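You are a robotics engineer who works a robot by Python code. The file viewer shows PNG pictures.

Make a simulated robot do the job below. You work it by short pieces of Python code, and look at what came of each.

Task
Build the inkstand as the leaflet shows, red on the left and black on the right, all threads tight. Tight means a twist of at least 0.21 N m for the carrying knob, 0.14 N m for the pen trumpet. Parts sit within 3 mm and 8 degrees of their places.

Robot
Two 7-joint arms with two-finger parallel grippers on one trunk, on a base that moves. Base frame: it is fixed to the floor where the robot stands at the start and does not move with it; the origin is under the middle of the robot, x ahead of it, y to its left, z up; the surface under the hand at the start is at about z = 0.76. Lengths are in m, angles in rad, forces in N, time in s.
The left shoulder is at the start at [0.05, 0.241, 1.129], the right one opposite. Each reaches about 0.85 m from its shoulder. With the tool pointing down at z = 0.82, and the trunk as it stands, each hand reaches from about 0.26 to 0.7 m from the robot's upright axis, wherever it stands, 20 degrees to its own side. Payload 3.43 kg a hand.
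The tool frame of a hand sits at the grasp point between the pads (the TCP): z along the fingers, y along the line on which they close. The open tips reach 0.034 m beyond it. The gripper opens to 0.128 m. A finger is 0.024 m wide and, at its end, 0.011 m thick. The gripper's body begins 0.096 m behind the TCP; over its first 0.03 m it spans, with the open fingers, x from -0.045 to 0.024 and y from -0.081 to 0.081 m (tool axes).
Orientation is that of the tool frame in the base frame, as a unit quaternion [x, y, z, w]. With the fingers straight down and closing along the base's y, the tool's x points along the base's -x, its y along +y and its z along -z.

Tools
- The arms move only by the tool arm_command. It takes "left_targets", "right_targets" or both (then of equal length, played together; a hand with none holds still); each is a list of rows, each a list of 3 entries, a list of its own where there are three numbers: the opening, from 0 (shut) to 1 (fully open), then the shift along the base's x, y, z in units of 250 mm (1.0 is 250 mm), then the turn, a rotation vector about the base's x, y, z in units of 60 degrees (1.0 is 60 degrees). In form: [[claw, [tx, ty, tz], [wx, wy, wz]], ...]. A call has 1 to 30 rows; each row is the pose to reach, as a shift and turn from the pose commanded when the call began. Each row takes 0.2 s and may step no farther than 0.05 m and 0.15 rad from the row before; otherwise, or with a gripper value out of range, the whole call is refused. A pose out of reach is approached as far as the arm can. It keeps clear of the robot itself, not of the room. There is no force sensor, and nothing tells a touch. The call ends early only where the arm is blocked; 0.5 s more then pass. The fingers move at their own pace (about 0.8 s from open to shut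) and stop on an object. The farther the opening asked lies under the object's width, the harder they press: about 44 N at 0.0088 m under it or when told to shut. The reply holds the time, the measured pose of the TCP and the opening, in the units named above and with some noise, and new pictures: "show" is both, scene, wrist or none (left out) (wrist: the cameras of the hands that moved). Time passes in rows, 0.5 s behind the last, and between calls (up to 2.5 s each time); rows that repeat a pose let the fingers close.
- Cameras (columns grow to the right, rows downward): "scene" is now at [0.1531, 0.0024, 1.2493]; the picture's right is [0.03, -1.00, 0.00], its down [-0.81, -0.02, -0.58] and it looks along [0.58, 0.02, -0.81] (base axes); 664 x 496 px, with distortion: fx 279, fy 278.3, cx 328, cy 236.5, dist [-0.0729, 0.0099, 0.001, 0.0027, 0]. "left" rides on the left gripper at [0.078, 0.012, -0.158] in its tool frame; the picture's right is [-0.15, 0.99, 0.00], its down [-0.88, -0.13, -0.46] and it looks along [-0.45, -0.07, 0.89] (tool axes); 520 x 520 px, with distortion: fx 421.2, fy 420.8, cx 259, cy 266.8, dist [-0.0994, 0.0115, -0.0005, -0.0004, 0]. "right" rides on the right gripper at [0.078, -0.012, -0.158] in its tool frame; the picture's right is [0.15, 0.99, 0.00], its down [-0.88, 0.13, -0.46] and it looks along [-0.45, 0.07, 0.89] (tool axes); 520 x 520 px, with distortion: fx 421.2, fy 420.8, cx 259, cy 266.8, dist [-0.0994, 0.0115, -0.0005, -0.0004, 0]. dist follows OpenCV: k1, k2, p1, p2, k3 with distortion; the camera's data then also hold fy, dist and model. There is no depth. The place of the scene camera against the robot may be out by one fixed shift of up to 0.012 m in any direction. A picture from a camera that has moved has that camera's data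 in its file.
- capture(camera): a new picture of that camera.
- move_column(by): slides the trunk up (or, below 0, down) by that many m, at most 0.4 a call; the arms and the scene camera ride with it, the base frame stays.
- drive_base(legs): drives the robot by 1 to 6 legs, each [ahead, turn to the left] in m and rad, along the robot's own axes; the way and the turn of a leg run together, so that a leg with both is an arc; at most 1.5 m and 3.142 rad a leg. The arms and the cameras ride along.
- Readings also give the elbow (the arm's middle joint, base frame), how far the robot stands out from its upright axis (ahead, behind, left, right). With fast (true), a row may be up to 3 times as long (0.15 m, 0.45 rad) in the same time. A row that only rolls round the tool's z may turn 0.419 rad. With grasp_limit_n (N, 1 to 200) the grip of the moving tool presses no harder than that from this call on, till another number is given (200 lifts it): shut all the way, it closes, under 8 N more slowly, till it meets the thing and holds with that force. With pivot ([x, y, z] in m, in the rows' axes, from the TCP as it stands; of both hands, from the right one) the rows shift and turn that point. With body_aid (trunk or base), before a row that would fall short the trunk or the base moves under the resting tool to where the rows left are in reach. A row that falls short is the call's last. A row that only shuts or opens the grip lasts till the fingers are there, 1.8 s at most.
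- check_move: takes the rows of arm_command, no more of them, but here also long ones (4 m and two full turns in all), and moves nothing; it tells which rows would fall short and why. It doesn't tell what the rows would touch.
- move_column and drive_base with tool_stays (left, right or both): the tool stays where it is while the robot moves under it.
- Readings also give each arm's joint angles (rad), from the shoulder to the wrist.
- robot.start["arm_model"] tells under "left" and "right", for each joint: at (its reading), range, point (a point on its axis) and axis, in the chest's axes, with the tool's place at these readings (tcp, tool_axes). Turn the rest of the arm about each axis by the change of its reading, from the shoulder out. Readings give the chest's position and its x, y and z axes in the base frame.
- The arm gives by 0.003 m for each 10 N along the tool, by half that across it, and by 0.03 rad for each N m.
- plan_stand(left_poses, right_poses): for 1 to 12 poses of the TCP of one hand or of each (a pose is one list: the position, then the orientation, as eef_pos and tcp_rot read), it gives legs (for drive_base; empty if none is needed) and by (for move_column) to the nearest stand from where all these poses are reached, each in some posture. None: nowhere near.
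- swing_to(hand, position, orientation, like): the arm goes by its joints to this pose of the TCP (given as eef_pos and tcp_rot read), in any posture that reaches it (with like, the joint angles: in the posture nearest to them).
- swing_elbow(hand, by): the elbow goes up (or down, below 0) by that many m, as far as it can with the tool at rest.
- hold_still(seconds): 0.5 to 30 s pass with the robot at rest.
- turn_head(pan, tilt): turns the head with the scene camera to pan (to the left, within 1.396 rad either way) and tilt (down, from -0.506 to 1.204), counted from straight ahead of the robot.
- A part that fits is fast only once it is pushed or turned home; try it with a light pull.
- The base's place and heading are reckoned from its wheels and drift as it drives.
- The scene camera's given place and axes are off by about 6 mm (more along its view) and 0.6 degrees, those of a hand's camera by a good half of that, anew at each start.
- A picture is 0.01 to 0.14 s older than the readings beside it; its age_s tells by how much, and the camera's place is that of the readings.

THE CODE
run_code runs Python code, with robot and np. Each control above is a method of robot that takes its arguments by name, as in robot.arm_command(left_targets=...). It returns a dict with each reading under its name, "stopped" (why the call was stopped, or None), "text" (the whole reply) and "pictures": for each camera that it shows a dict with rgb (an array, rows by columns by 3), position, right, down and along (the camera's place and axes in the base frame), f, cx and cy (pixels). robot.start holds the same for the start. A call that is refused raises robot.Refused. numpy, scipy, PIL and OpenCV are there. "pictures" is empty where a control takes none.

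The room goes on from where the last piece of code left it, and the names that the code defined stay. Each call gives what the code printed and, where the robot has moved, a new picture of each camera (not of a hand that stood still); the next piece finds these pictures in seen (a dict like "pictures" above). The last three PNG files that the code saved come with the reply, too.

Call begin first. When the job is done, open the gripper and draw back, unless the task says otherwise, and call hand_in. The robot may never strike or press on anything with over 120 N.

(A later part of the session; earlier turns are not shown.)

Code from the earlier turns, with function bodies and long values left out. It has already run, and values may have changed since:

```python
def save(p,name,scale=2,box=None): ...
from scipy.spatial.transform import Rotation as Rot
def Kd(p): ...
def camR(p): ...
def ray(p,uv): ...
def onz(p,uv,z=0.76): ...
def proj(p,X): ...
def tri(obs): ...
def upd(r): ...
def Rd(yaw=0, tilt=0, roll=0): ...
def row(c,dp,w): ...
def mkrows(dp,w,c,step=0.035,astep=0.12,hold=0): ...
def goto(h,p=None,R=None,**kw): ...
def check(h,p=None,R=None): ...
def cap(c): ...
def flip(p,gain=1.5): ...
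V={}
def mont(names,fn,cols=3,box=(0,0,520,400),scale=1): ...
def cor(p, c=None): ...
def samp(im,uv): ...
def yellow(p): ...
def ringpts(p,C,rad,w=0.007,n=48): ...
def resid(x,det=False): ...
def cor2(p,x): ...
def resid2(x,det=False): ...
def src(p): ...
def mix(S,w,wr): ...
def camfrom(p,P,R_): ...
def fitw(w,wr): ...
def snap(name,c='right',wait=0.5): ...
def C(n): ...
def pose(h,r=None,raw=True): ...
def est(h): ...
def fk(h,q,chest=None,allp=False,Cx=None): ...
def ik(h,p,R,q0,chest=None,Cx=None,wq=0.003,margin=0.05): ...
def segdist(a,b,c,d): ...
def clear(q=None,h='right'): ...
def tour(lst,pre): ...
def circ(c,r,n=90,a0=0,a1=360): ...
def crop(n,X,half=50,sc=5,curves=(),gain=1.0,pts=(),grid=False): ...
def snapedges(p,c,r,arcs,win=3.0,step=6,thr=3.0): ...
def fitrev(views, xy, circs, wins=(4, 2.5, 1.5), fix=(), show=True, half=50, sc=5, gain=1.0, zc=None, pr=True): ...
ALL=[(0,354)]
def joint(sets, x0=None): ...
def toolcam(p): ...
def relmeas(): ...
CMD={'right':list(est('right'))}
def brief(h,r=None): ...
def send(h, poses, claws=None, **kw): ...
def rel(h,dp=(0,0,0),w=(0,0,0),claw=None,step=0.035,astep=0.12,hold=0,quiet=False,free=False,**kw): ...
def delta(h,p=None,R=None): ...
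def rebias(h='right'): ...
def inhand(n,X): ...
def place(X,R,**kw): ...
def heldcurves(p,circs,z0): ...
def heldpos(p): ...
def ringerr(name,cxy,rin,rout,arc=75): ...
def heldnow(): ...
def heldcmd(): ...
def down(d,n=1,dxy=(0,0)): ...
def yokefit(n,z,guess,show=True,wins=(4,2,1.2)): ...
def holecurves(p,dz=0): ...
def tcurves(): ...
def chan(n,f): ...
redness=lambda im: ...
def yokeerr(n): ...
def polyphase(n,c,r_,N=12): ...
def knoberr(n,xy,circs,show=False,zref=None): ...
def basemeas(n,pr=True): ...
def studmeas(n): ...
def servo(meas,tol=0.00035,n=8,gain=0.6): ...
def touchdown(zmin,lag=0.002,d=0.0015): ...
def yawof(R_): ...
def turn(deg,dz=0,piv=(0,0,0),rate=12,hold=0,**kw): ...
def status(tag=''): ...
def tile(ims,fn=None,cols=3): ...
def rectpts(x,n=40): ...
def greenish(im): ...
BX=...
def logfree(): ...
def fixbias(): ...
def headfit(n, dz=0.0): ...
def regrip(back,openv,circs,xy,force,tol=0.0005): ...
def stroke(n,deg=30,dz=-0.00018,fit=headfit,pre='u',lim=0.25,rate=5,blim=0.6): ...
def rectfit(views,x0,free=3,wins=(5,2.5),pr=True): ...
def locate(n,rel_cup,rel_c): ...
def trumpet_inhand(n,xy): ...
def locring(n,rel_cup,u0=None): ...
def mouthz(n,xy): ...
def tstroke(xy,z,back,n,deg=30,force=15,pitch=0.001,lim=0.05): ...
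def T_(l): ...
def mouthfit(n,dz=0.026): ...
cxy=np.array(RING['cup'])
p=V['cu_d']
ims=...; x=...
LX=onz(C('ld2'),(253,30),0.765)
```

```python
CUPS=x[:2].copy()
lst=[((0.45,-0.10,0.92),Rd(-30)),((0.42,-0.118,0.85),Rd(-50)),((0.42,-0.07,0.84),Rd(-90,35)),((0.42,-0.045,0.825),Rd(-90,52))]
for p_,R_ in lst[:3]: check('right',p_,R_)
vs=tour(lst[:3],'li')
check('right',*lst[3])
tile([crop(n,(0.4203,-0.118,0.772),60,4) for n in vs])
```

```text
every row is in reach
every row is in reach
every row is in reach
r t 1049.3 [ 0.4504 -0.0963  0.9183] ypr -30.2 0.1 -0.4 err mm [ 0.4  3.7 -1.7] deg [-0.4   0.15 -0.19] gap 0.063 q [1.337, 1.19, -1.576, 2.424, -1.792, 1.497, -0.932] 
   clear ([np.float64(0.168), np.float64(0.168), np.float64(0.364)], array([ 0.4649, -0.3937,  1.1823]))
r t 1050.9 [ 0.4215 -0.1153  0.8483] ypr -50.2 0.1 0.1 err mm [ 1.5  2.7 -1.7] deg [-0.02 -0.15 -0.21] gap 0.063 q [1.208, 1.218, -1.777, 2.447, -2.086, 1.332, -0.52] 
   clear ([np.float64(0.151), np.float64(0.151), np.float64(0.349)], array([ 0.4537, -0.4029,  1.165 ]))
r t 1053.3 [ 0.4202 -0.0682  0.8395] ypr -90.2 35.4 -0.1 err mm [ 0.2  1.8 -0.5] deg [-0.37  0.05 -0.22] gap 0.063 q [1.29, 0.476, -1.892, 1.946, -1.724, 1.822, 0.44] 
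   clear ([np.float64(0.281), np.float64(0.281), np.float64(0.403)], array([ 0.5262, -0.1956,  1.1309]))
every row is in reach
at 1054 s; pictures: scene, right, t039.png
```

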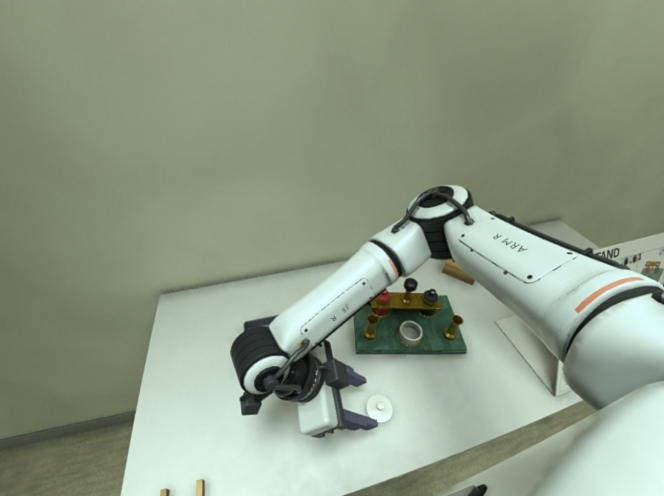

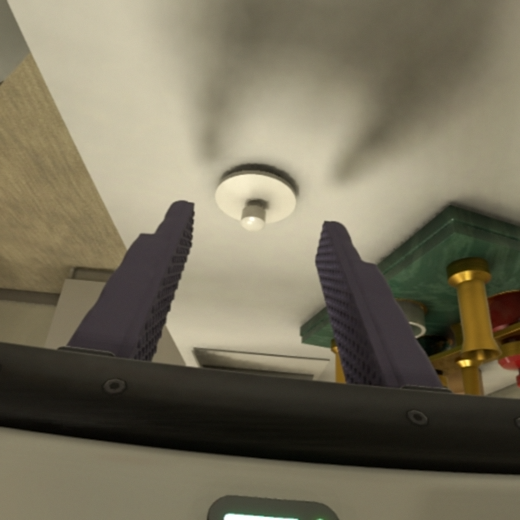

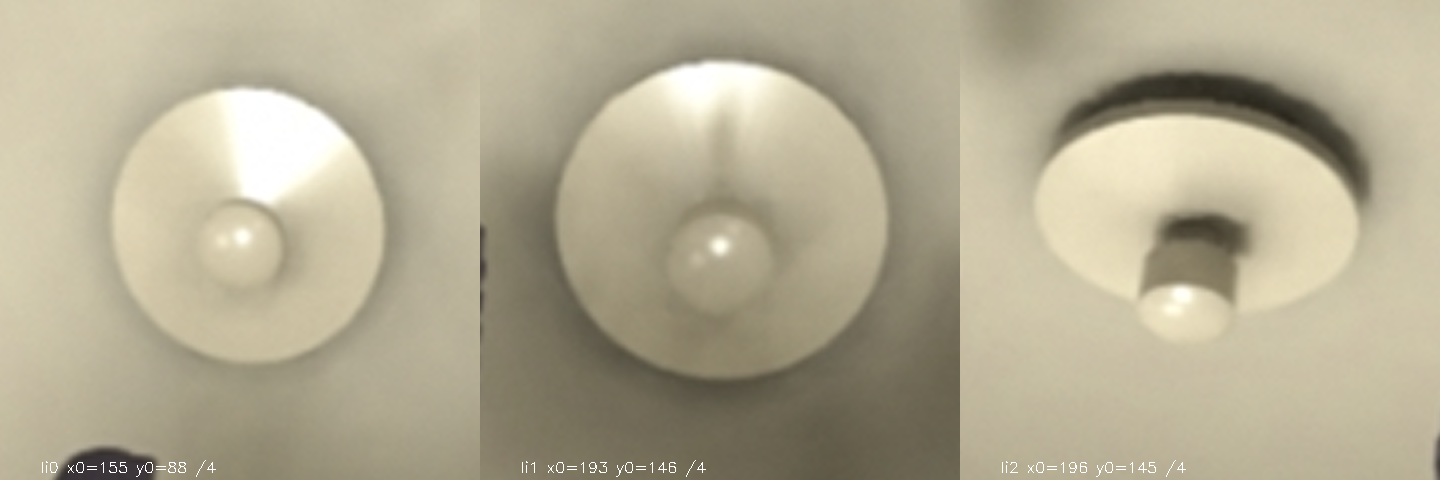

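```python
goto('right',(0.42,-0.055,0.812),Rd(-90,52)); snap('li3'); vs4=vs+['li3']
x,ims=fitrev(vs,(0.4203,-0.118),[(0.7675,0.0255,ALL),(0.7845,0.007,[(100,260)])],wins=(3,2,1.2),half=55,sc=5)
LID=x.copy()
cur=[circ((x[0],x[1],x[2]),x[3],60),circ((x[0],x[1],x[4]),x[5],40),circ((x[0],x[1],0.760),0.0212,60)]
tile(ims+[crop('li3',(x[0],x[1],0.772),55,5,cur)],cols=2)
tile([crop('li3',(x[0],x[1],0.772),55,9,gain=0.7)])
```

```text
r t 1054.9 [ 0.4208 -0.054   0.8118] ypr -89.9 52.4 -0.4 err mm [ 0.8  1.  -0.2] deg [-0.42  0.27 -0.23] gap 0.063 q [1.311, 0.154, -2.131, 1.553, -1.51, 1.836, 0.372] 
xy [ 0.4193 -0.1164] z,r [[0.7699, 0.0248], [0.7876, 0.0062]] mad px 0.18 n 258
at 1055 s; pictures: scene, right, t040.png, t041.png
```

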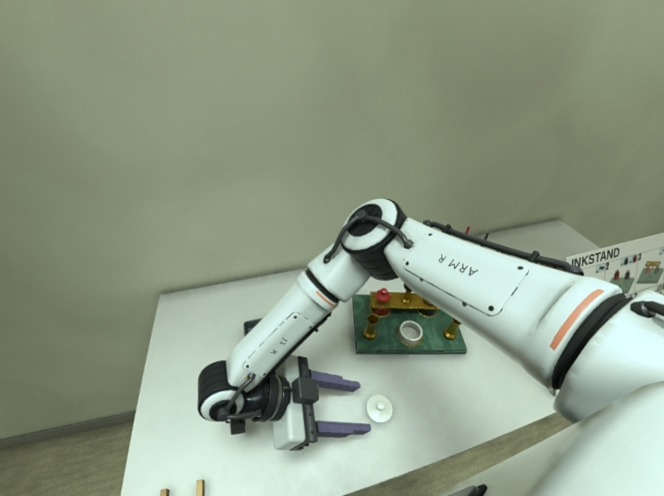

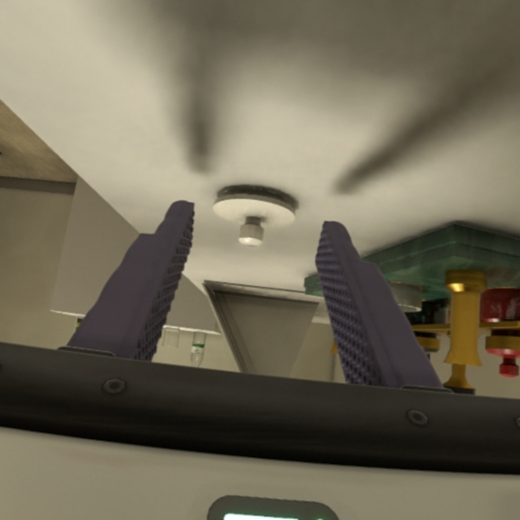

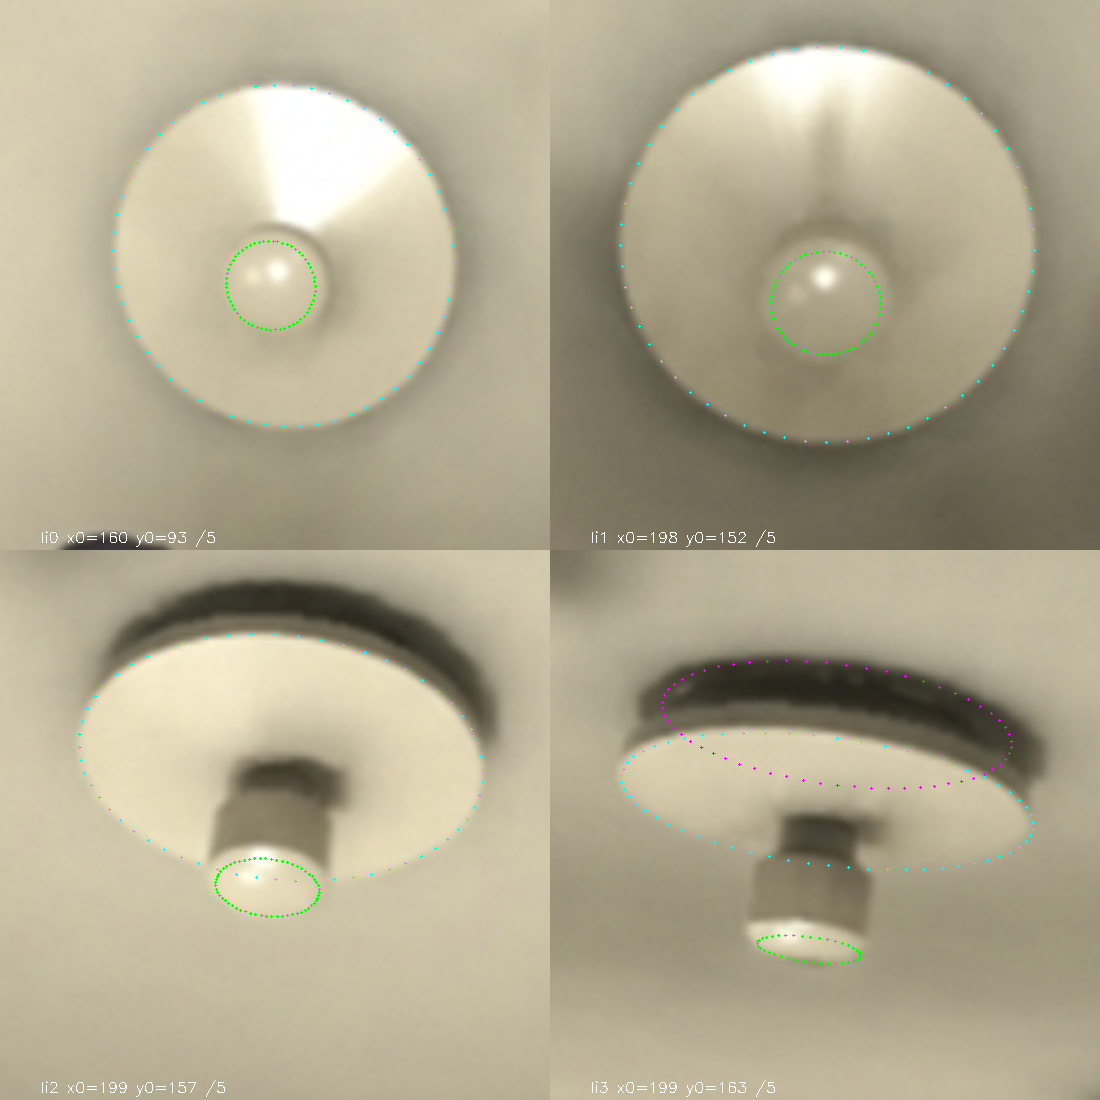

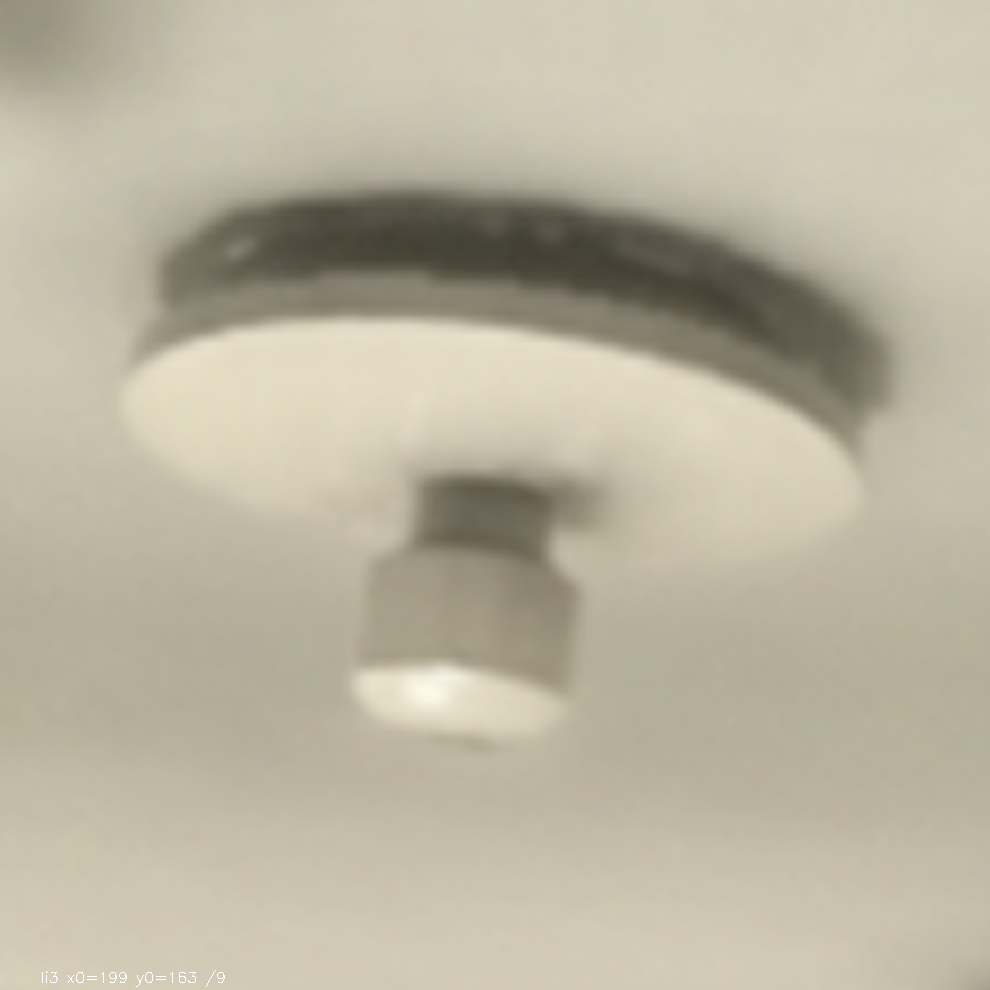

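```python
LXY=LID[:2].copy(); LC=[(0.7698,0.0249,[(-60,60),(130,230)])]
rel('right',(0,0.0,0.04),quiet=True)
goto('right',(LXY[0],LXY[1],0.86),Rd(-20),claw=0.3); print(clear())
goto('right',(LXY[0],LXY[1],0.83),Rd(-20),step=0.012)
servo(lambda n:knoberr(n,LXY,LC,zref=0.783)[:2],tol=0.0005,n=5)
rel('right',(0,0,-0.0195),step=0.007); print(clear())
servo(lambda n:knoberr(n,LXY,LC,zref=0.783)[:2],tol=0.0004,n=6)
status()
```

```text
r t 1059.4 [ 0.4206 -0.1145  0.8581] ypr -19.9 0.1 0.3 err mm [ 1.3  1.9 -1.9] deg [ 0.2  -0.19  0.14] gap 0.0394 q [1.583, 1.166, -2.147, 2.466, -2.032, 1.223, -0.974] 
([np.float64(0.188), np.float64(0.188), np.float64(0.349)], array([ 0.4721, -0.3904,  1.204 ]))
r t 1060.7 [ 0.4206 -0.1143  0.829 ] ypr -19.9 0.0 0.2 err mm [ 1.3  2.1 -1. ] deg [ 0.16 -0.1   0.14] gap 0.0394 q [1.501, 1.127, -2.173, 2.41, -2.121, 1.169, -0.948] 
  held [ 0.4201 -0.1145  0.783 ] target [ 0.4194 -0.1176] err mm [-0.68 -3.13]
  held [ 0.4198 -0.1165  0.783 ] target [ 0.4195 -0.1176] err mm [-0.35 -1.17]
  held [ 0.4195 -0.1169  0.783 ] target [ 0.4194 -0.1172] err mm [-0.03 -0.26]
r t 1064.9 [ 0.4194 -0.1186  0.8089] ypr -19.9 0.0 -0.0 err mm [ 0.7  0.4 -1.6] deg [-0.03 -0.02  0.05] gap 0.0426 q [1.445, 1.115, -2.19, 2.372, -2.18, 1.133, -0.939] 
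([np.float64(0.172), np.float64(0.172), np.float64(0.346)], array([ 0.4788, -0.3793,  1.1827]))
  held [ 0.4188 -0.1183  0.783 ] target [ 0.4189 -0.1177] err mm [0.04 0.6 ]
  held [ 0.4194 -0.1177  0.783 ] target [ 0.4192 -0.1181] err mm [-0.23 -0.38]
  held [ 0.4194 -0.1177  0.783 ] target [ 0.4192 -0.118 ] err mm [-0.23 -0.36]
  held [ 0.4194 -0.1177  0.783 ] target [ 0.4192 -0.118 ] err mm [-0.24 -0.37]
  held [ 0.4194 -0.1177  0.783 ] target [ 0.4192 -0.118 ] err mm [-0.23 -0.36]
  held [ 0.4198 -0.1185  0.783 ] target [ 0.4198 -0.1179] err mm [0.04 0.59]
 yaw -20.0 tcp [ 0.4202 -0.1184  0.8108] lag mm [2.  1.1 0.3] deg [ 0.04 -0.07  0.1 ] gap 0.0383 q7 -0.941
at 1072 s; pictures: scene, right
```

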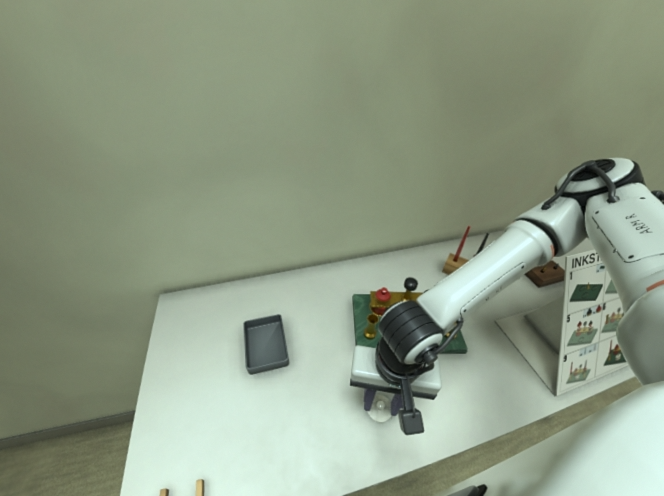

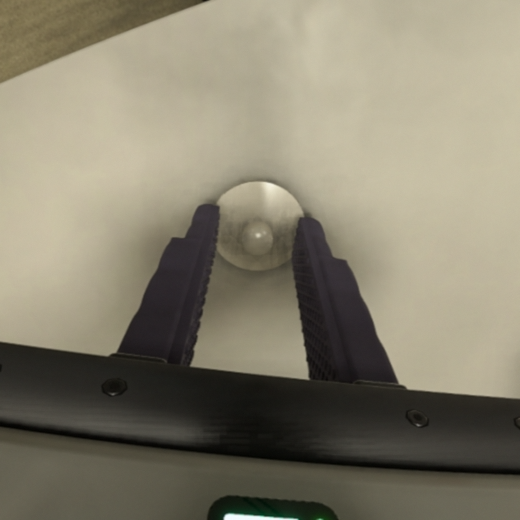

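```python
rel('right',claw=0.0,hold=3,grasp_limit_n=12)
snap('li_g'); x,ims=fitrev(['li_g'],LXY,[(0.7698,0.0249,[(-48,48)])],fix=('z','r'),wins=(3,2,1.2),half=70,sc=4)
OFF,UP=inhand('li_g',(x[0],x[1],0.760)); print('OFF',OFF,'UP',UP)
rel('right',(0,0,0.02),step=0.007,quiet=True); snap('li_l0'); rel('right',(0.01,0,0.07),step=0.025)
snap('li_l'); 
for n in ('li_l0','li_l'):
    ims.append(crop(n,heldpos(V[n])+[0,0,0.01],70,4,heldcurves(V[n],[(0.7698,0.0249),(0.7865,0.007)],0.760)))
tile(ims[1:]); tile(ims[:1])
```

```text
r t 1074.6 [ 0.42   -0.1184  0.8108] ypr -19.9 -0.0 0.0 err mm [1.8 1.1 0.3] deg [ 0.03 -0.01  0.07] gap 0.0137 q [1.449, 1.117, -2.189, 2.375, -2.176, 1.134, -0.941] 
xy [ 0.4195 -0.1183] z,r [[0.7698, 0.0249]] mad px 0.08 n 17
OFF [0.0001 0.0002 0.0509] UP [ 0.0003  0.0006 -1.    ]
r t 1077.6 [ 0.4275 -0.1177  0.9011] ypr -19.9 0.0 0.1 err mm [-0.7  1.8  0.6] deg [ 0.07 -0.04  0.14] gap 0.0137 q [1.663, 1.237, -2.037, 2.513, -1.866, 1.326, -1.051]
at 1078 s; pictures: scene, right, t042.png, t043.png
```

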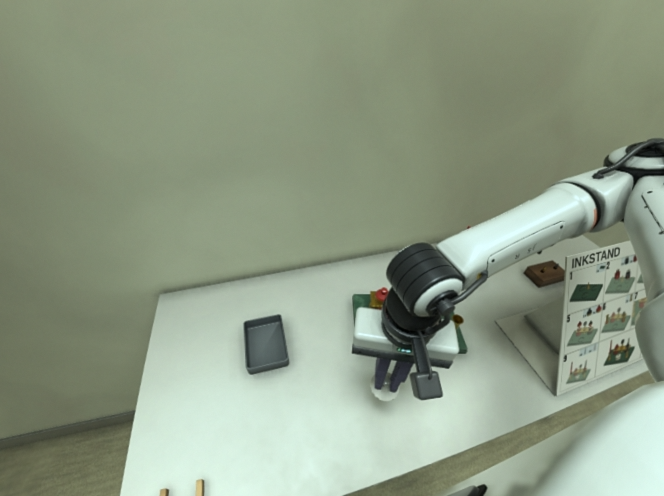

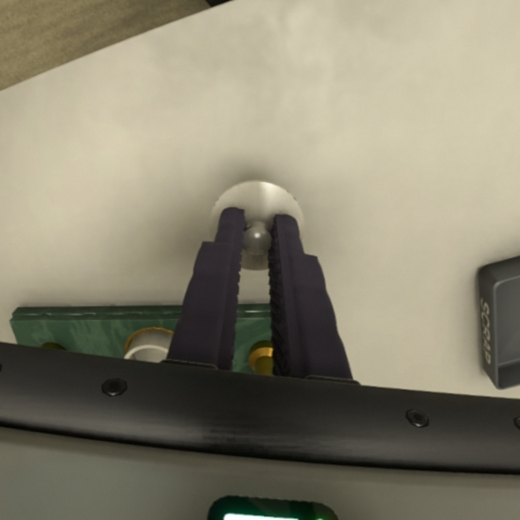

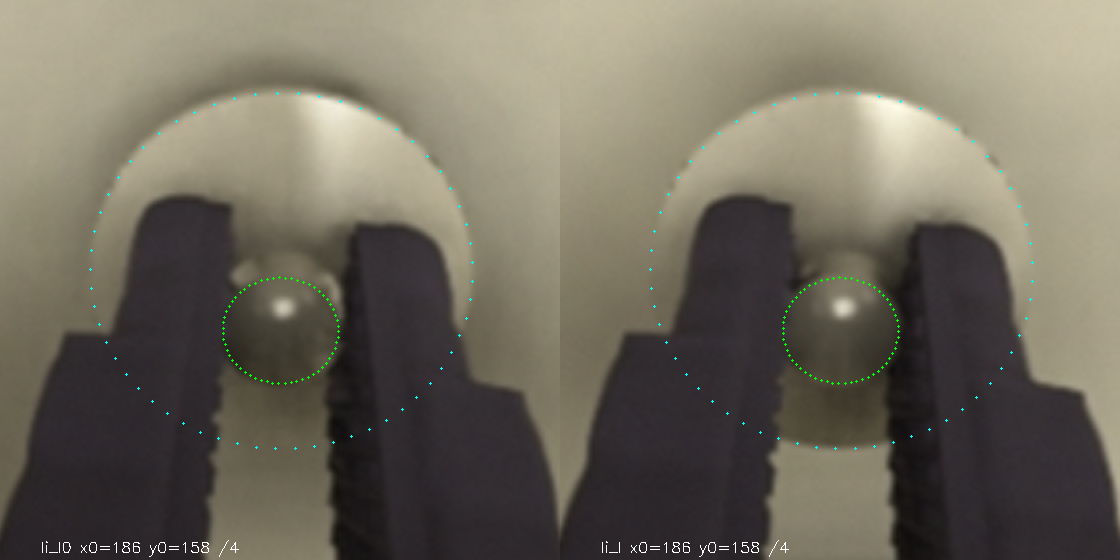

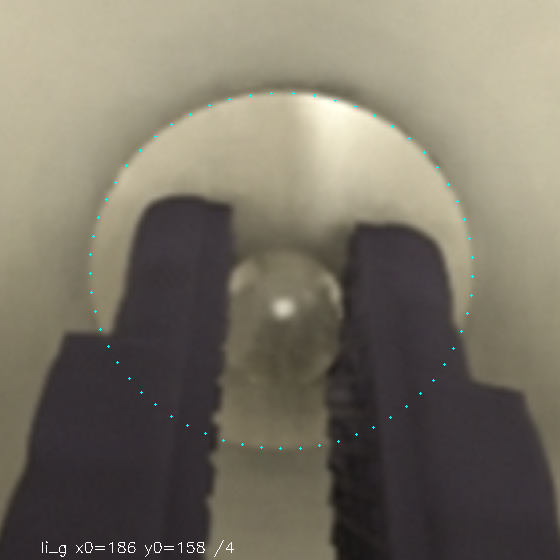

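```python
place((0.48,-0.20,0.865),Rd(-10.4),step=0.03); print(clear())
place((CUPS[0]+0.003,CUPS[1],0.85),Rd(-10.4),step=0.03); print(clear())
snap('li_a')
def cupring(n,arc=70):
    a,_=fitrev([n],CUPS,[(0.800,0.025,[(-arc,arc)]),(0.800,0.0218,[(-arc,arc)])],fix=('z','r'),wins=(2.5,2,1.2),show=False,pr=False)
    b,_=fitrev([n],CUPS,[(0.781,0.0283,[(-55,55)])],fix=('z','r'),wins=(3,2,1.2),show=False,pr=False)
    return a[:2],b[:2]
for n in ('cu_s0','cu_s1','li_a'):
    a,b=cupring(n); print(n,a,b,np.round((a-b)*1000,2))
p=V['li_a']
tile([crop('li_a',(CUPS[0],CUPS[1],0.80),70,6,[circ((a[0],a[1],0.8),0.025,60),circ((a[0],a[1],0.8),0.0218,60),circ((b[0],b[1],0.781),0.0283,60)]+heldcurves(p,[(0.7698,0.0249)],0.760))])
```

```text
r t 1079.4 [ 0.479  -0.1988  0.9171] ypr -10.4 -0.0 0.2 err mm [-1.1  1.4  1.2] deg [ 0.16 -0.01  0.04] gap 0.0137 q [1.719, 1.602, -1.976, 2.402, -1.765, 1.4, -1.705] 
([np.float64(0.218), np.float64(0.197), np.float64(0.258)], array([ 0.3701, -0.4736,  1.2067]))
r t 1080.4 [ 0.5573 -0.2285  0.9016] ypr -10.5 -0.1 0.1 err mm [0.5 0.8 0.7] deg [ 0.12  0.1  -0.08] gap 0.0137 q [1.686, 1.541, -1.953, 2.096, -1.702, 1.339, -1.951] 
([np.float64(0.211), np.float64(0.178), np.float64(0.235)], array([ 0.3864, -0.4648,  1.209 ]))
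cu_s0 [ 0.5537 -0.2289] [ 0.5532 -0.2287] [ 0.44 -0.13]
cu_s1 [ 0.5538 -0.2298] [ 0.5534 -0.2297] [ 0.49 -0.11]
li_a [ 0.5541 -0.2309] [ 0.5537 -0.2308] [ 0.47 -0.09]
at 1081 s; pictures: scene, right, t044.png
```

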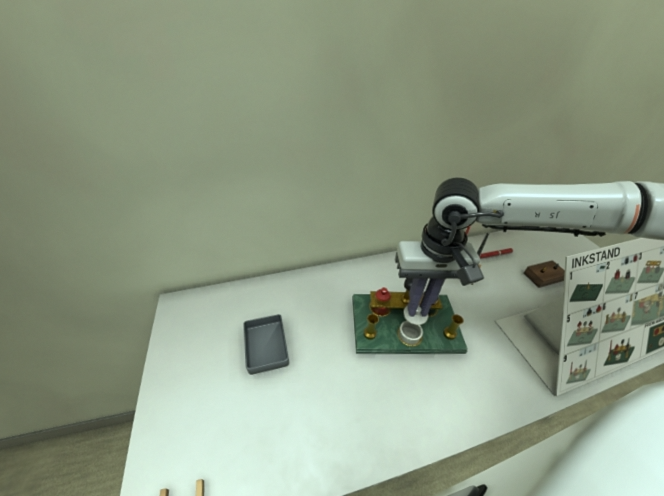

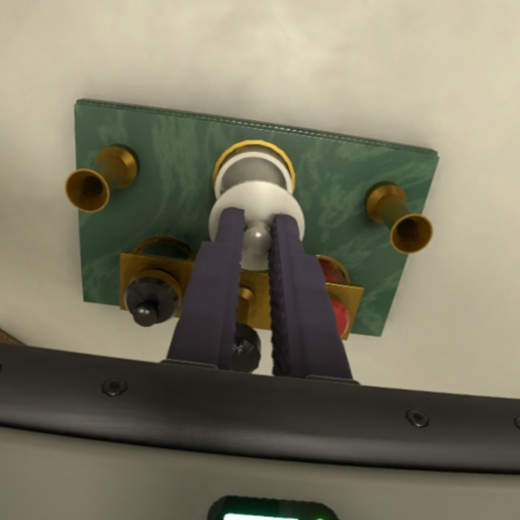

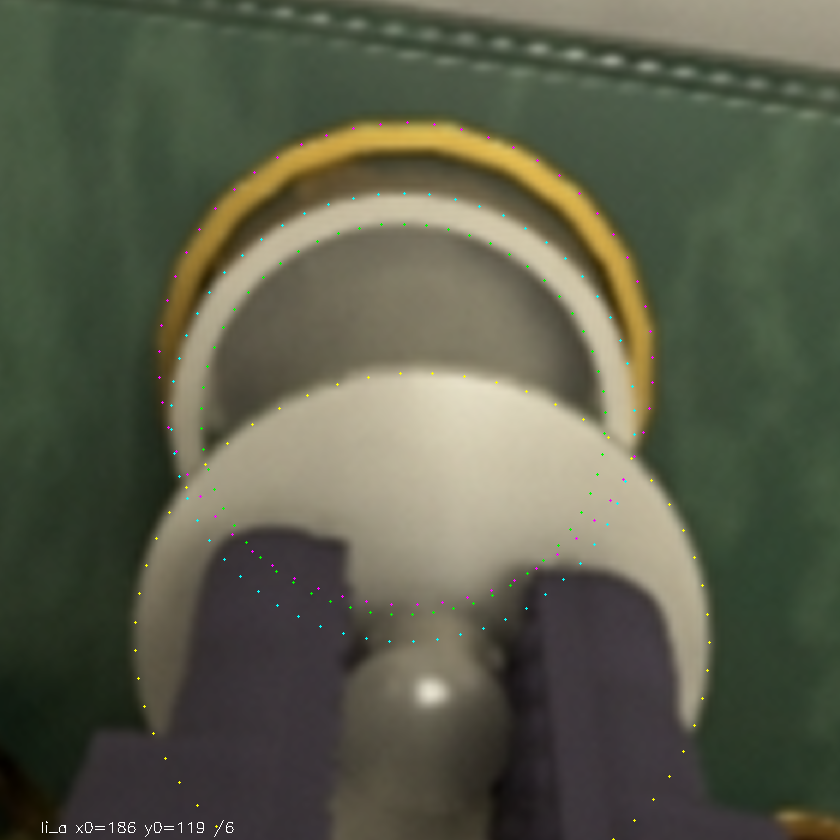

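```python
rel('right',(-0.0032,-0.0018,-0.03),step=0.01)
def liderr(n):
    b,_=fitrev([n],CUPS+[0,-0.001],[(0.781,0.0283,[(-55,55)])],fix=('z','r'),wins=(3,2,1.2),show=False,pr=False)
    return heldpos(V[n]),b[:2]+[0.00047,-0.00011]
servo(liderr,tol=0.0005,n=3)
rel('right',(0,0,-0.015),step=0.005)
servo(liderr,tol=0.0003,n=8)
p=V['tmp']; b=liderr('tmp')[1]
tile([crop('tmp',(CUPS[0],CUPS[1],0.80),70,6,[circ((b[0],b[1],0.8),0.025,60),circ((b[0]-0.00047,b[1]+0.00011,0.781),0.0283,60)]+heldcurves(p,[(0.7698,0.0249)],0.760))])
```

```text
r t 1082.1 [ 0.555  -0.2297  0.8706] ypr -10.5 0.0 -0.0 err mm [ 1.4  1.4 -0.3] deg [-0.01  0.   -0.14] gap 0.0137 q [1.618, 1.518, -1.993, 2.073, -1.756, 1.243, -1.932] 
  held [ 0.5547 -0.2291  0.8201] target [ 0.5544 -0.2302] err mm [-0.3  -1.18]
  held [ 0.5548 -0.2302  0.8204] target [ 0.5547 -0.2303] err mm [-0.05 -0.12]
r t 1084.3 [ 0.5559 -0.2304  0.855 ] ypr -10.4 0.0 0.0 err mm [ 2.5  1.4 -0.9] deg [ 0.03 -0.03 -0.04] gap 0.0137 q [1.583, 1.499, -2.009, 2.051, -1.777, 1.194, -1.929] 
  held [ 0.5552 -0.2302  0.8045] target [ 0.5544 -0.2301] err mm [-0.79  0.07]
  held [ 0.5554 -0.2296  0.8047] target [ 0.5544 -0.2306] err mm [-0.94 -0.94]
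  held [ 0.554  -0.2306  0.8044] target [ 0.5543 -0.2306] err mm [ 0.31 -0.03]
  held [ 0.554  -0.2305  0.8044] target [ 0.5542 -0.2307] err mm [ 0.22 -0.14]
at 1087 s; pictures: scene, right, t045.png
```

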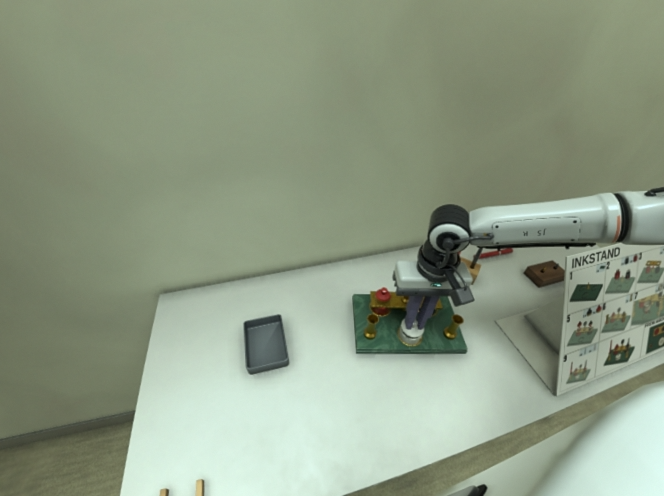

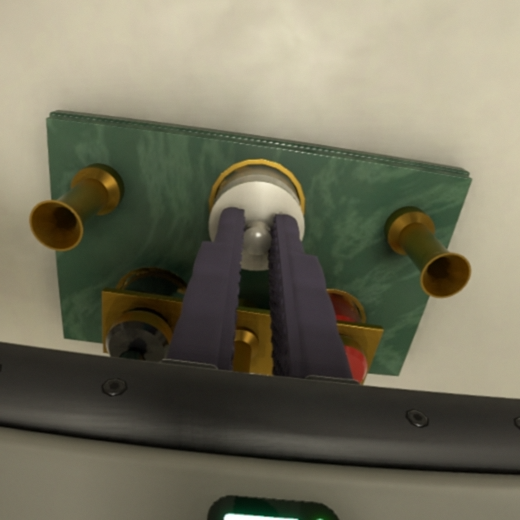

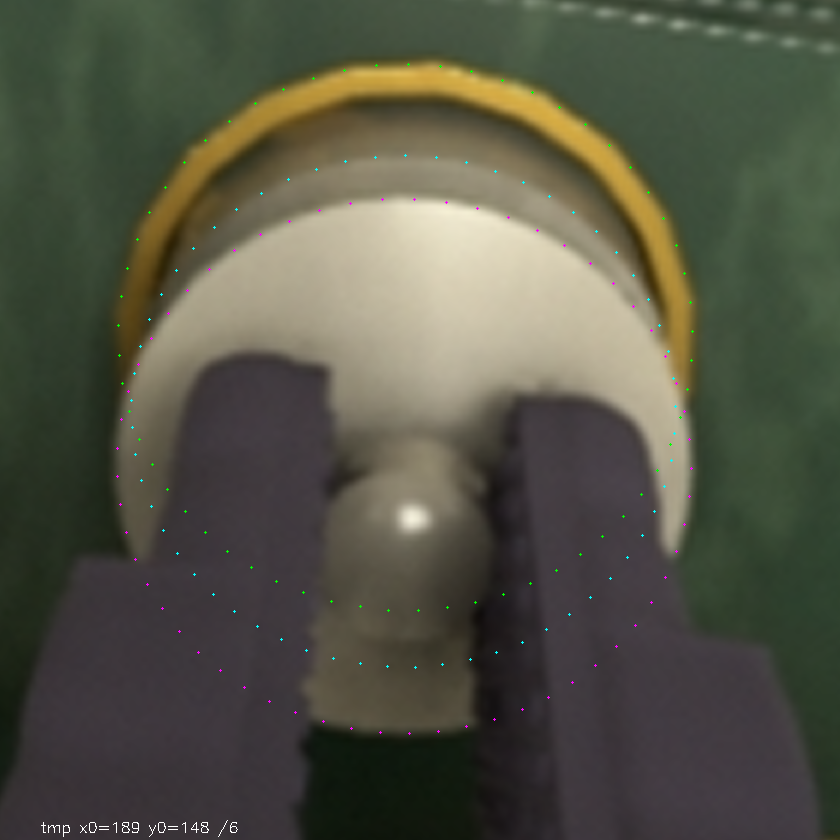

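```python
print(touchdown(0.791,lag=0.0012,d=0.0015))
snap('li_d'); p=V['li_d']; print(liderr('li_d')); b=liderr('li_d')[1]
tile([crop('li_d',(CUPS[0],CUPS[1],0.80),70,6,[circ((b[0],b[1],0.8),0.025,60),circ((b[0]-0.00047,b[1]+0.00011,0.781),0.0283,60)]+heldcurves(p,[(0.7698,0.0249),(0.7865,0.007)],0.760))])
```

```text
held [ 0.5546 -0.2302  0.803 ] cmd [ 0.5525 -0.2321  0.8035] lag mm [ 2.1  1.9 -0.5] gap 0.0137
  held [ 0.5547 -0.23    0.8006] cmd [ 0.5525 -0.2321  0.802 ] lag mm [ 2.2  2.1 -1.4] gap 0.0137
  held [ 0.5549 -0.2309  0.7997] cmd [ 0.5525 -0.2321  0.8005] lag mm [ 2.4  1.2 -0.8] gap 0.0137
  held [ 0.554  -0.2315  0.7978] cmd [ 0.5525 -0.2321  0.799 ] lag mm [ 1.5  0.6 -1.2] gap 0.0137
  held [ 0.5537 -0.2314  0.7969] cmd [ 0.5525 -0.2321  0.7975] lag mm [ 1.3  0.7 -0.6] gap 0.0137
  held [ 0.5539 -0.2305  0.7949] cmd [ 0.5525 -0.2321  0.796 ] lag mm [ 1.4  1.6 -1.1] gap 0.0137
  held [ 0.5539 -0.231   0.7936] cmd [ 0.5525 -0.2321  0.7945] lag mm [ 1.4  1.1 -0.9] gap 0.0137
  held [ 0.5537 -0.231   0.7932] cmd [ 0.5525 -0.2321  0.793 ] lag mm [1.2 1.1 0.2] gap 0.0137
  held [ 0.5526 -0.2313  0.7935] cmd [ 0.5525 -0.2321  0.7915] lag mm [0.1 0.8 2. ] gap 0.0137
True
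(array([ 0.5528, -0.2312,  0.7936]), array([ 0.5533, -0.2306]))
at 1093 s; pictures: scene, right, t046.png
```

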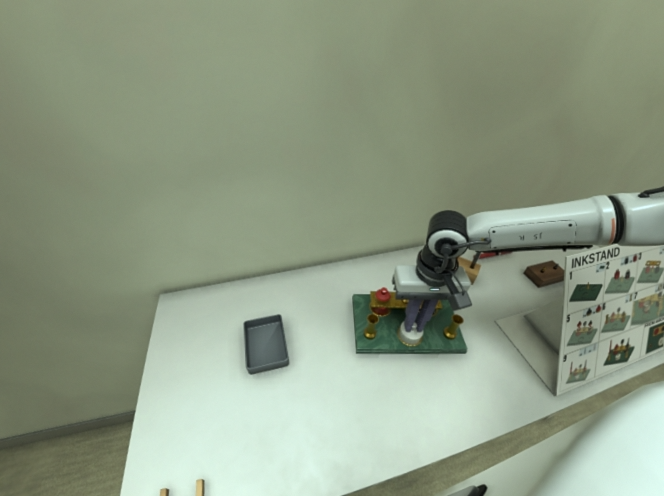

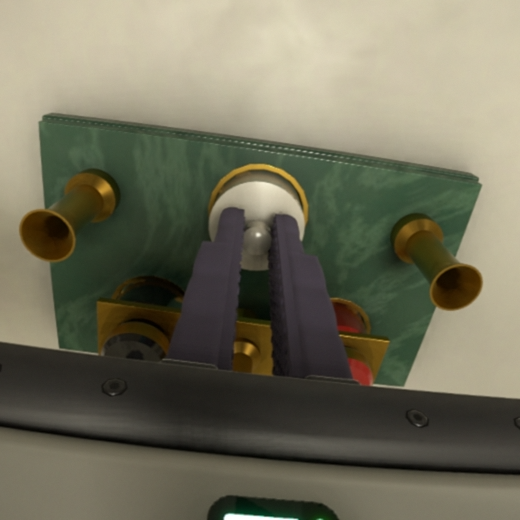

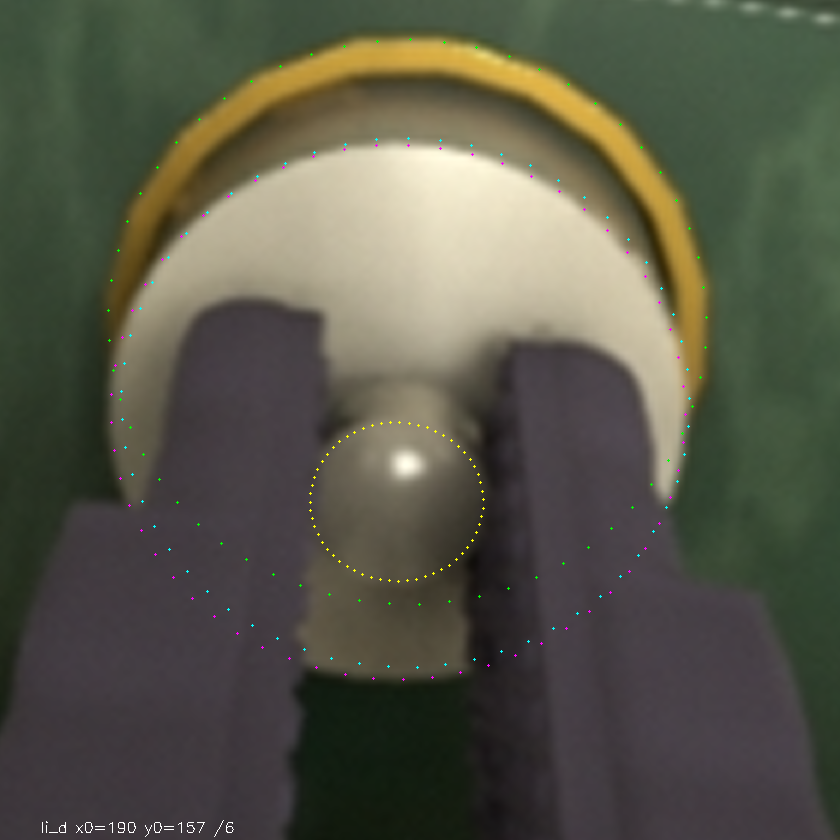

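```python
rel('right',(0,0,0.0012),quiet=True)
rel('right',claw=0.3,hold=4)
rel('right',(0,0,0.04),step=0.01,quiet=True); snap('li_s0')
rel('right',(0,0,0.10),step=0.025); snap('li_s1')
x,ims=fitrev(['li_s0','li_s1'],CUPS+[0,-0.001],[(0.8033,0.0249,[(-50,50),(130,230)])],fix=('r',),wins=(3,2,1.2),half=60,sc=4)
BX=rectfit(['li_s1'],BX) if False else BX
rectfit(['li_s1'],BX)
tile(ims)
print(clear())
for p_,R_ in [((0.66,-0.40,1.0),Rd(-10,15)),((0.73,-0.46,1.0),Rd(15)),((0.7475,-0.4467,0.885),Rd(15)),((0.7475,-0.4467,1.03),Rd(15)),((0.68,-0.38,0.95),Rd(-55,40))]:
    check('right',p_,R_)
```

```text
r t 1094.4 [ 0.5529 -0.2308  0.8431] ypr -10.4 -0.0 -0.0 err mm [ 0.3  1.5 -0.5] deg [-0.01  0.01 -0.03] gap 0.0386 q [1.552, 1.485, -2.023, 2.039, -1.798, 1.155, -1.918] 
r t 1097.4 [ 0.5525 -0.2294  0.9833] ypr -10.5 0.0 -0.0 err mm [-0.   2.9 -0.3] deg [-0.03 -0.02 -0.11] gap 0.0386 q [1.744, 1.587, -1.724, 2.147, -1.562, 1.59, -1.958] 
xy [ 0.5529 -0.231 ] z,r [[0.8054, 0.0249]] mad px 0.11 n 68
base c [ 0.5927 -0.2374] ang -10.43  mad 0.27 n 70
([np.float64(0.222), np.float64(0.206), np.float64(0.233)], array([ 0.3732, -0.4713,  1.2136]))
every row is in reach
right hand would fall short: row 6, 7, 8 (row 6: joint 7 at its end (1 is at the shoulder); short by 0.004 m and 0.0 rad; another posture of the arm reaches the last pose; with body_aid the robot looks for a place from which the rows are in reach)
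right hand would fall short: row 6, 7, 8 (row 6: joint 7 at its end (1 is at the shoulder); short by 0.005 m and 0.0 rad; another posture of the arm reaches the last pose; with body_aid the robot looks for a place from which the rows are in reach)
right hand would fall short: row 7, 8 (row 7: joint 7 at its end (1 is at the shoulder); short by 0.038 m and 0.07 rad; another posture of the arm reaches the last pose; with body_aid the robot looks for a place from which the rows are in reach)
every row is in reach
at 1098 s; pictures: scene, right, t047.png
```

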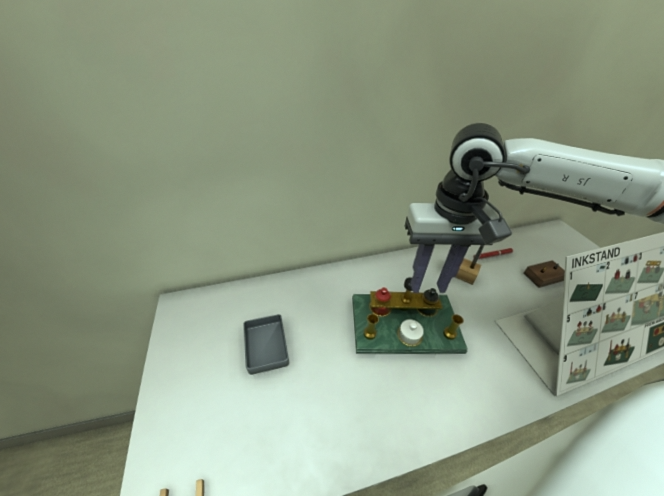

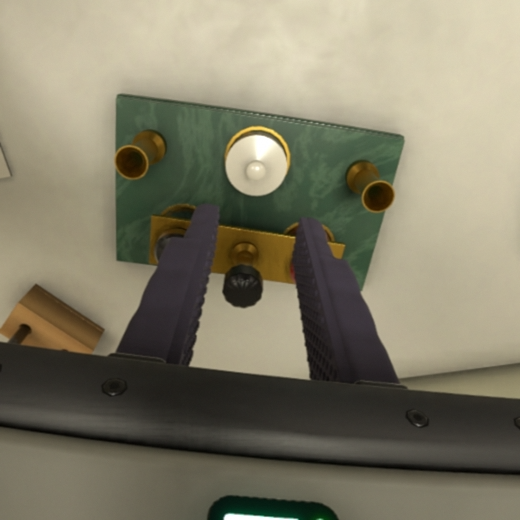

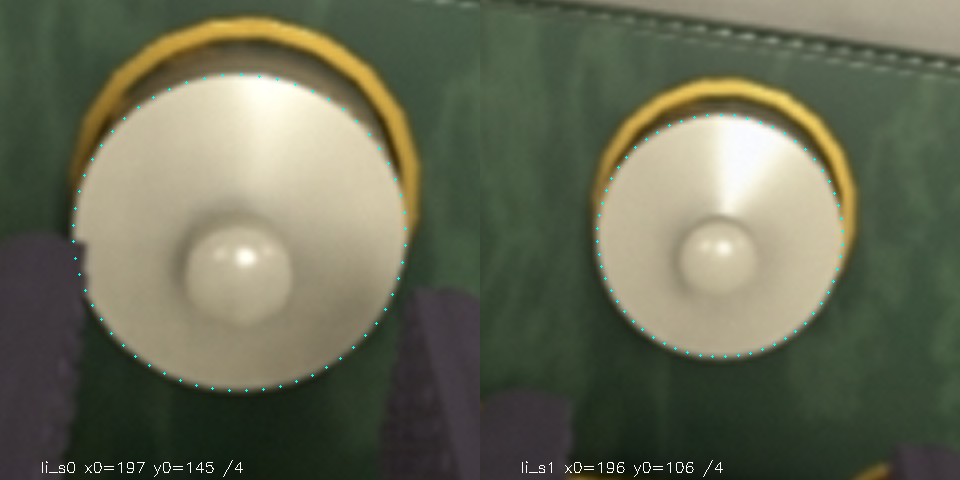

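```python
def safego(p,R,n=4,lim=0.11,**kw):
    P0_,R0_=CMD['right']; w=(R*R0_.inv()).as_rotvec(); p=np.array(p,float)
    for i in range(1,n+1):
        r=goto('right',P0_+(p-P0_)*i/n,Rot.from_rotvec(w*i/n)*R0_,quiet=(i<n),**kw); c=clear()
        if r['bad'] or min(c[0])<lim: print('STOP',i,c); return False
    print('   clear',c); return True
vs=[]
for i,(p_,R_) in enumerate([((0.66,-0.38,0.97),Rd(-45,25)),((0.68,-0.385,0.93),Rd(-55,45)),((0.70,-0.44,0.99),Rd(-10,10)),((0.735,-0.46,0.985),Rd(-5,0))]):
    check('right',p_,R_)
    if i==2: rel('right',(0,0,0.06),quiet=True)
    if not safego(p_,R_,n=3): break
    snap('pe%d'%i); vs.append('pe%d'%i)
mont(vs,'m.png',cols=2)
```

```text
every row is in reach
r t 1101.2 [ 0.6604 -0.3788  0.9692] ypr -44.6 25.0 -0.4 err mm [ 0.4  1.2 -0.8] deg [-0.27  0.21  0.21] gap 0.0386 q [1.6, 1.676, -1.698, 1.93, -2.047, 1.456, -1.62] 
   clear ([np.float64(0.236), np.float64(0.18), np.float64(0.173)], array([ 0.3481, -0.4832,  1.2111]))
every row is in reach
r t 1104.0 [ 0.6812 -0.3833  0.9292] ypr -55.0 45.3 -0.1 err mm [ 1.2  1.7 -0.8] deg [-0.28 -0.09 -0.09] gap 0.0386 q [1.438, 1.487, -1.824, 1.934, -2.47, 1.527, -1.11] 
   clear ([np.float64(0.199), np.float64(0.157), np.float64(0.196)], array([ 0.3986, -0.4561,  1.2031]))
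every row is in reach
r t 1109.1 [ 0.7002 -0.4388  0.9904] ypr -9.8 9.9 0.1 err mm [0.2 1.2 0.4] deg [0.11 0.06 0.18] gap 0.0386 q [1.581, 1.623, -1.552, 1.398, -1.641, 1.438, -2.752] 
   clear ([np.float64(0.229), np.float64(0.188), np.float64(0.195)], array([ 0.3631, -0.4764,  1.2145]))
right hand would fall short: row 7, 8 (row 7: joint 7 at its end (1 is at the shoulder); short by 0.003 m and 0.017 rad; another posture of the arm reaches the last pose; with body_aid the robot looks for a place from which the rows are in reach)
!! None time: 1111.8
left_eef_pos: [0.1916, 0.5144, 1.0793]
left_tcp_rot: [-0.385, 0.923, -0.001, 0.0]
left_finger_gap: 0.128
left_joint angles: [2.468, 1.581, -2.101, 2.1, -1.384, 1.89, -2.238]
left_elbow: [-0.0948, 0.5283, 1.2179]
right_eef_pos: [0.7267, -0.4556, 0.9854]
right_tcp_rot: [0.054, 0.998, -0.0
r t 1111.8 [ 0.7271 -0.456   0.9859] ypr -6.2 1.9 -0.4 err mm [0. 0. 0.] deg [0. 0. 0.] gap 0.0386 q [1.574, 1.407, -1.545, 0.993, -1.599, 1.564, -3.007] 
STOP 3 ([np.float64(0.201), np.float64(0.187), np.float64(0.227)], array([ 0.4196, -0.441 ,  1.2149]))
at 1112 s; pictures: scene, right, m.png
```

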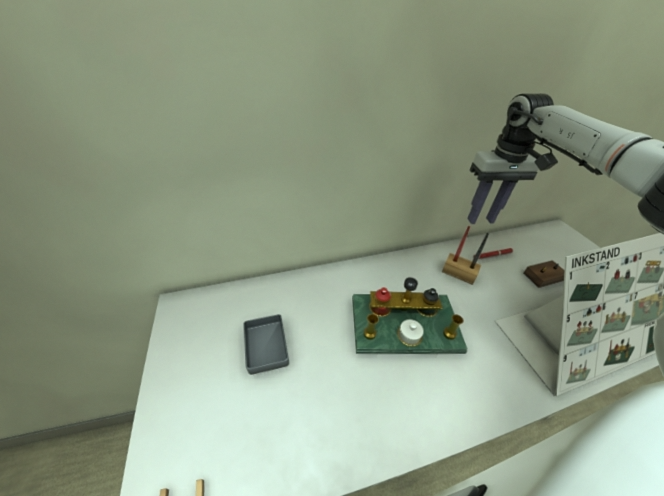

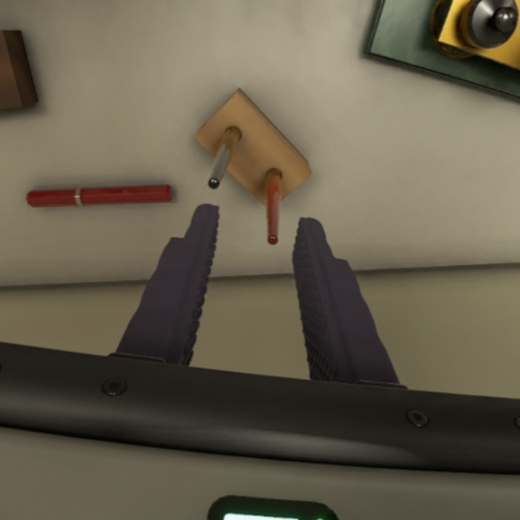

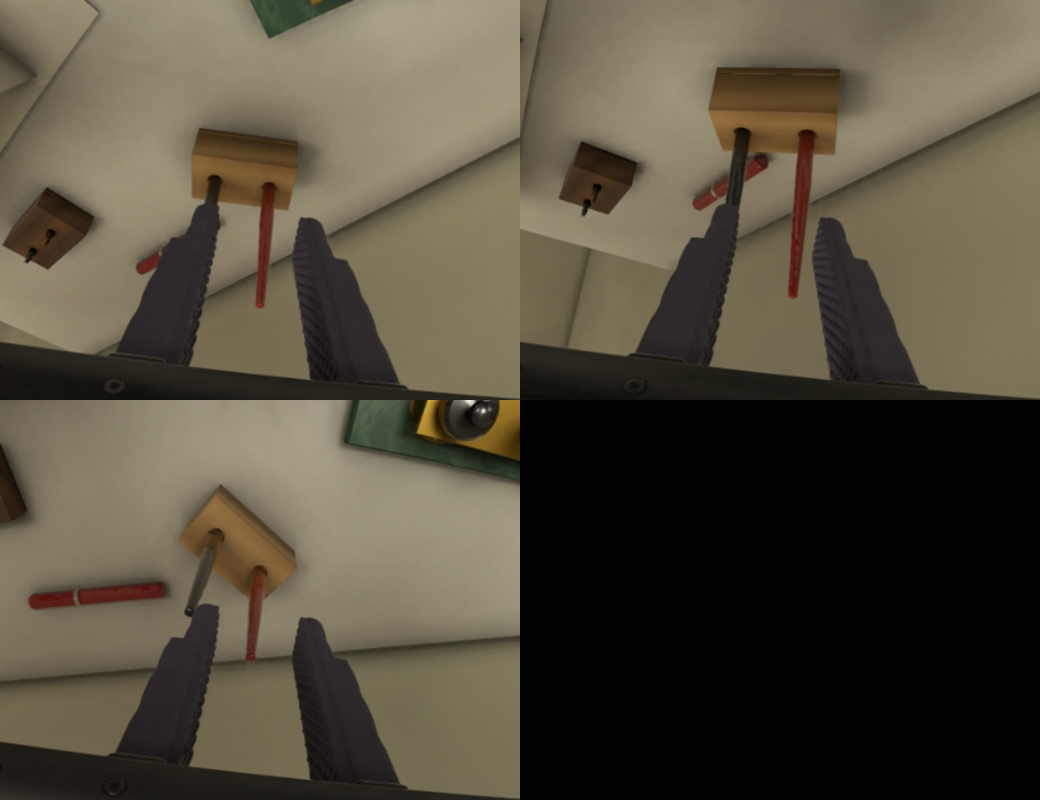

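```python
snap('pe3'); vs=['pe0','pe1','pe2','pe3']
for n,uv in [('pe2',(5,281)),('pe2',(150,269)),('pe2',(400,246)),('pe2',(515,237)),('pe0',(515,141)),('pe0',(350,225)),('pe3',(5,286)),('pe3',(515,264))]:
    print(n,onz(C(n),uv,0.76))
tile([crop(n,(0.747,-0.446,0.915),25,8,grid=True,gain=0.7) for n in vs]+[crop(n,(0.744,-0.4436,0.80),25,8,grid=True,gain=0.7) for n in vs]+[crop(n,(0.7138,-0.4808,0.915),25,8,grid=True,gain=0.7) for n in vs]+[crop(n,(0.7106,-0.478,0.80),25,8,grid=True,gain=0.7) for n in vs],cols=4)
```

```text
pe2 [ 0.8944 -0.7608  0.76  ]
pe2 [ 0.8784 -0.5741  0.76  ]
pe2 [ 0.8511 -0.2951  0.76  ]
pe2 [ 0.8407 -0.1692  0.76  ]
pe0 [ 0.8471 -0.2495  0.76  ]
pe0 [ 0.8636 -0.4246  0.76  ]
pe3 [ 0.8922 -0.7385  0.76  ]
pe3 [ 0.8406 -0.1771  0.76  ]
at 1112 s; pictures: scene, t048.png
```

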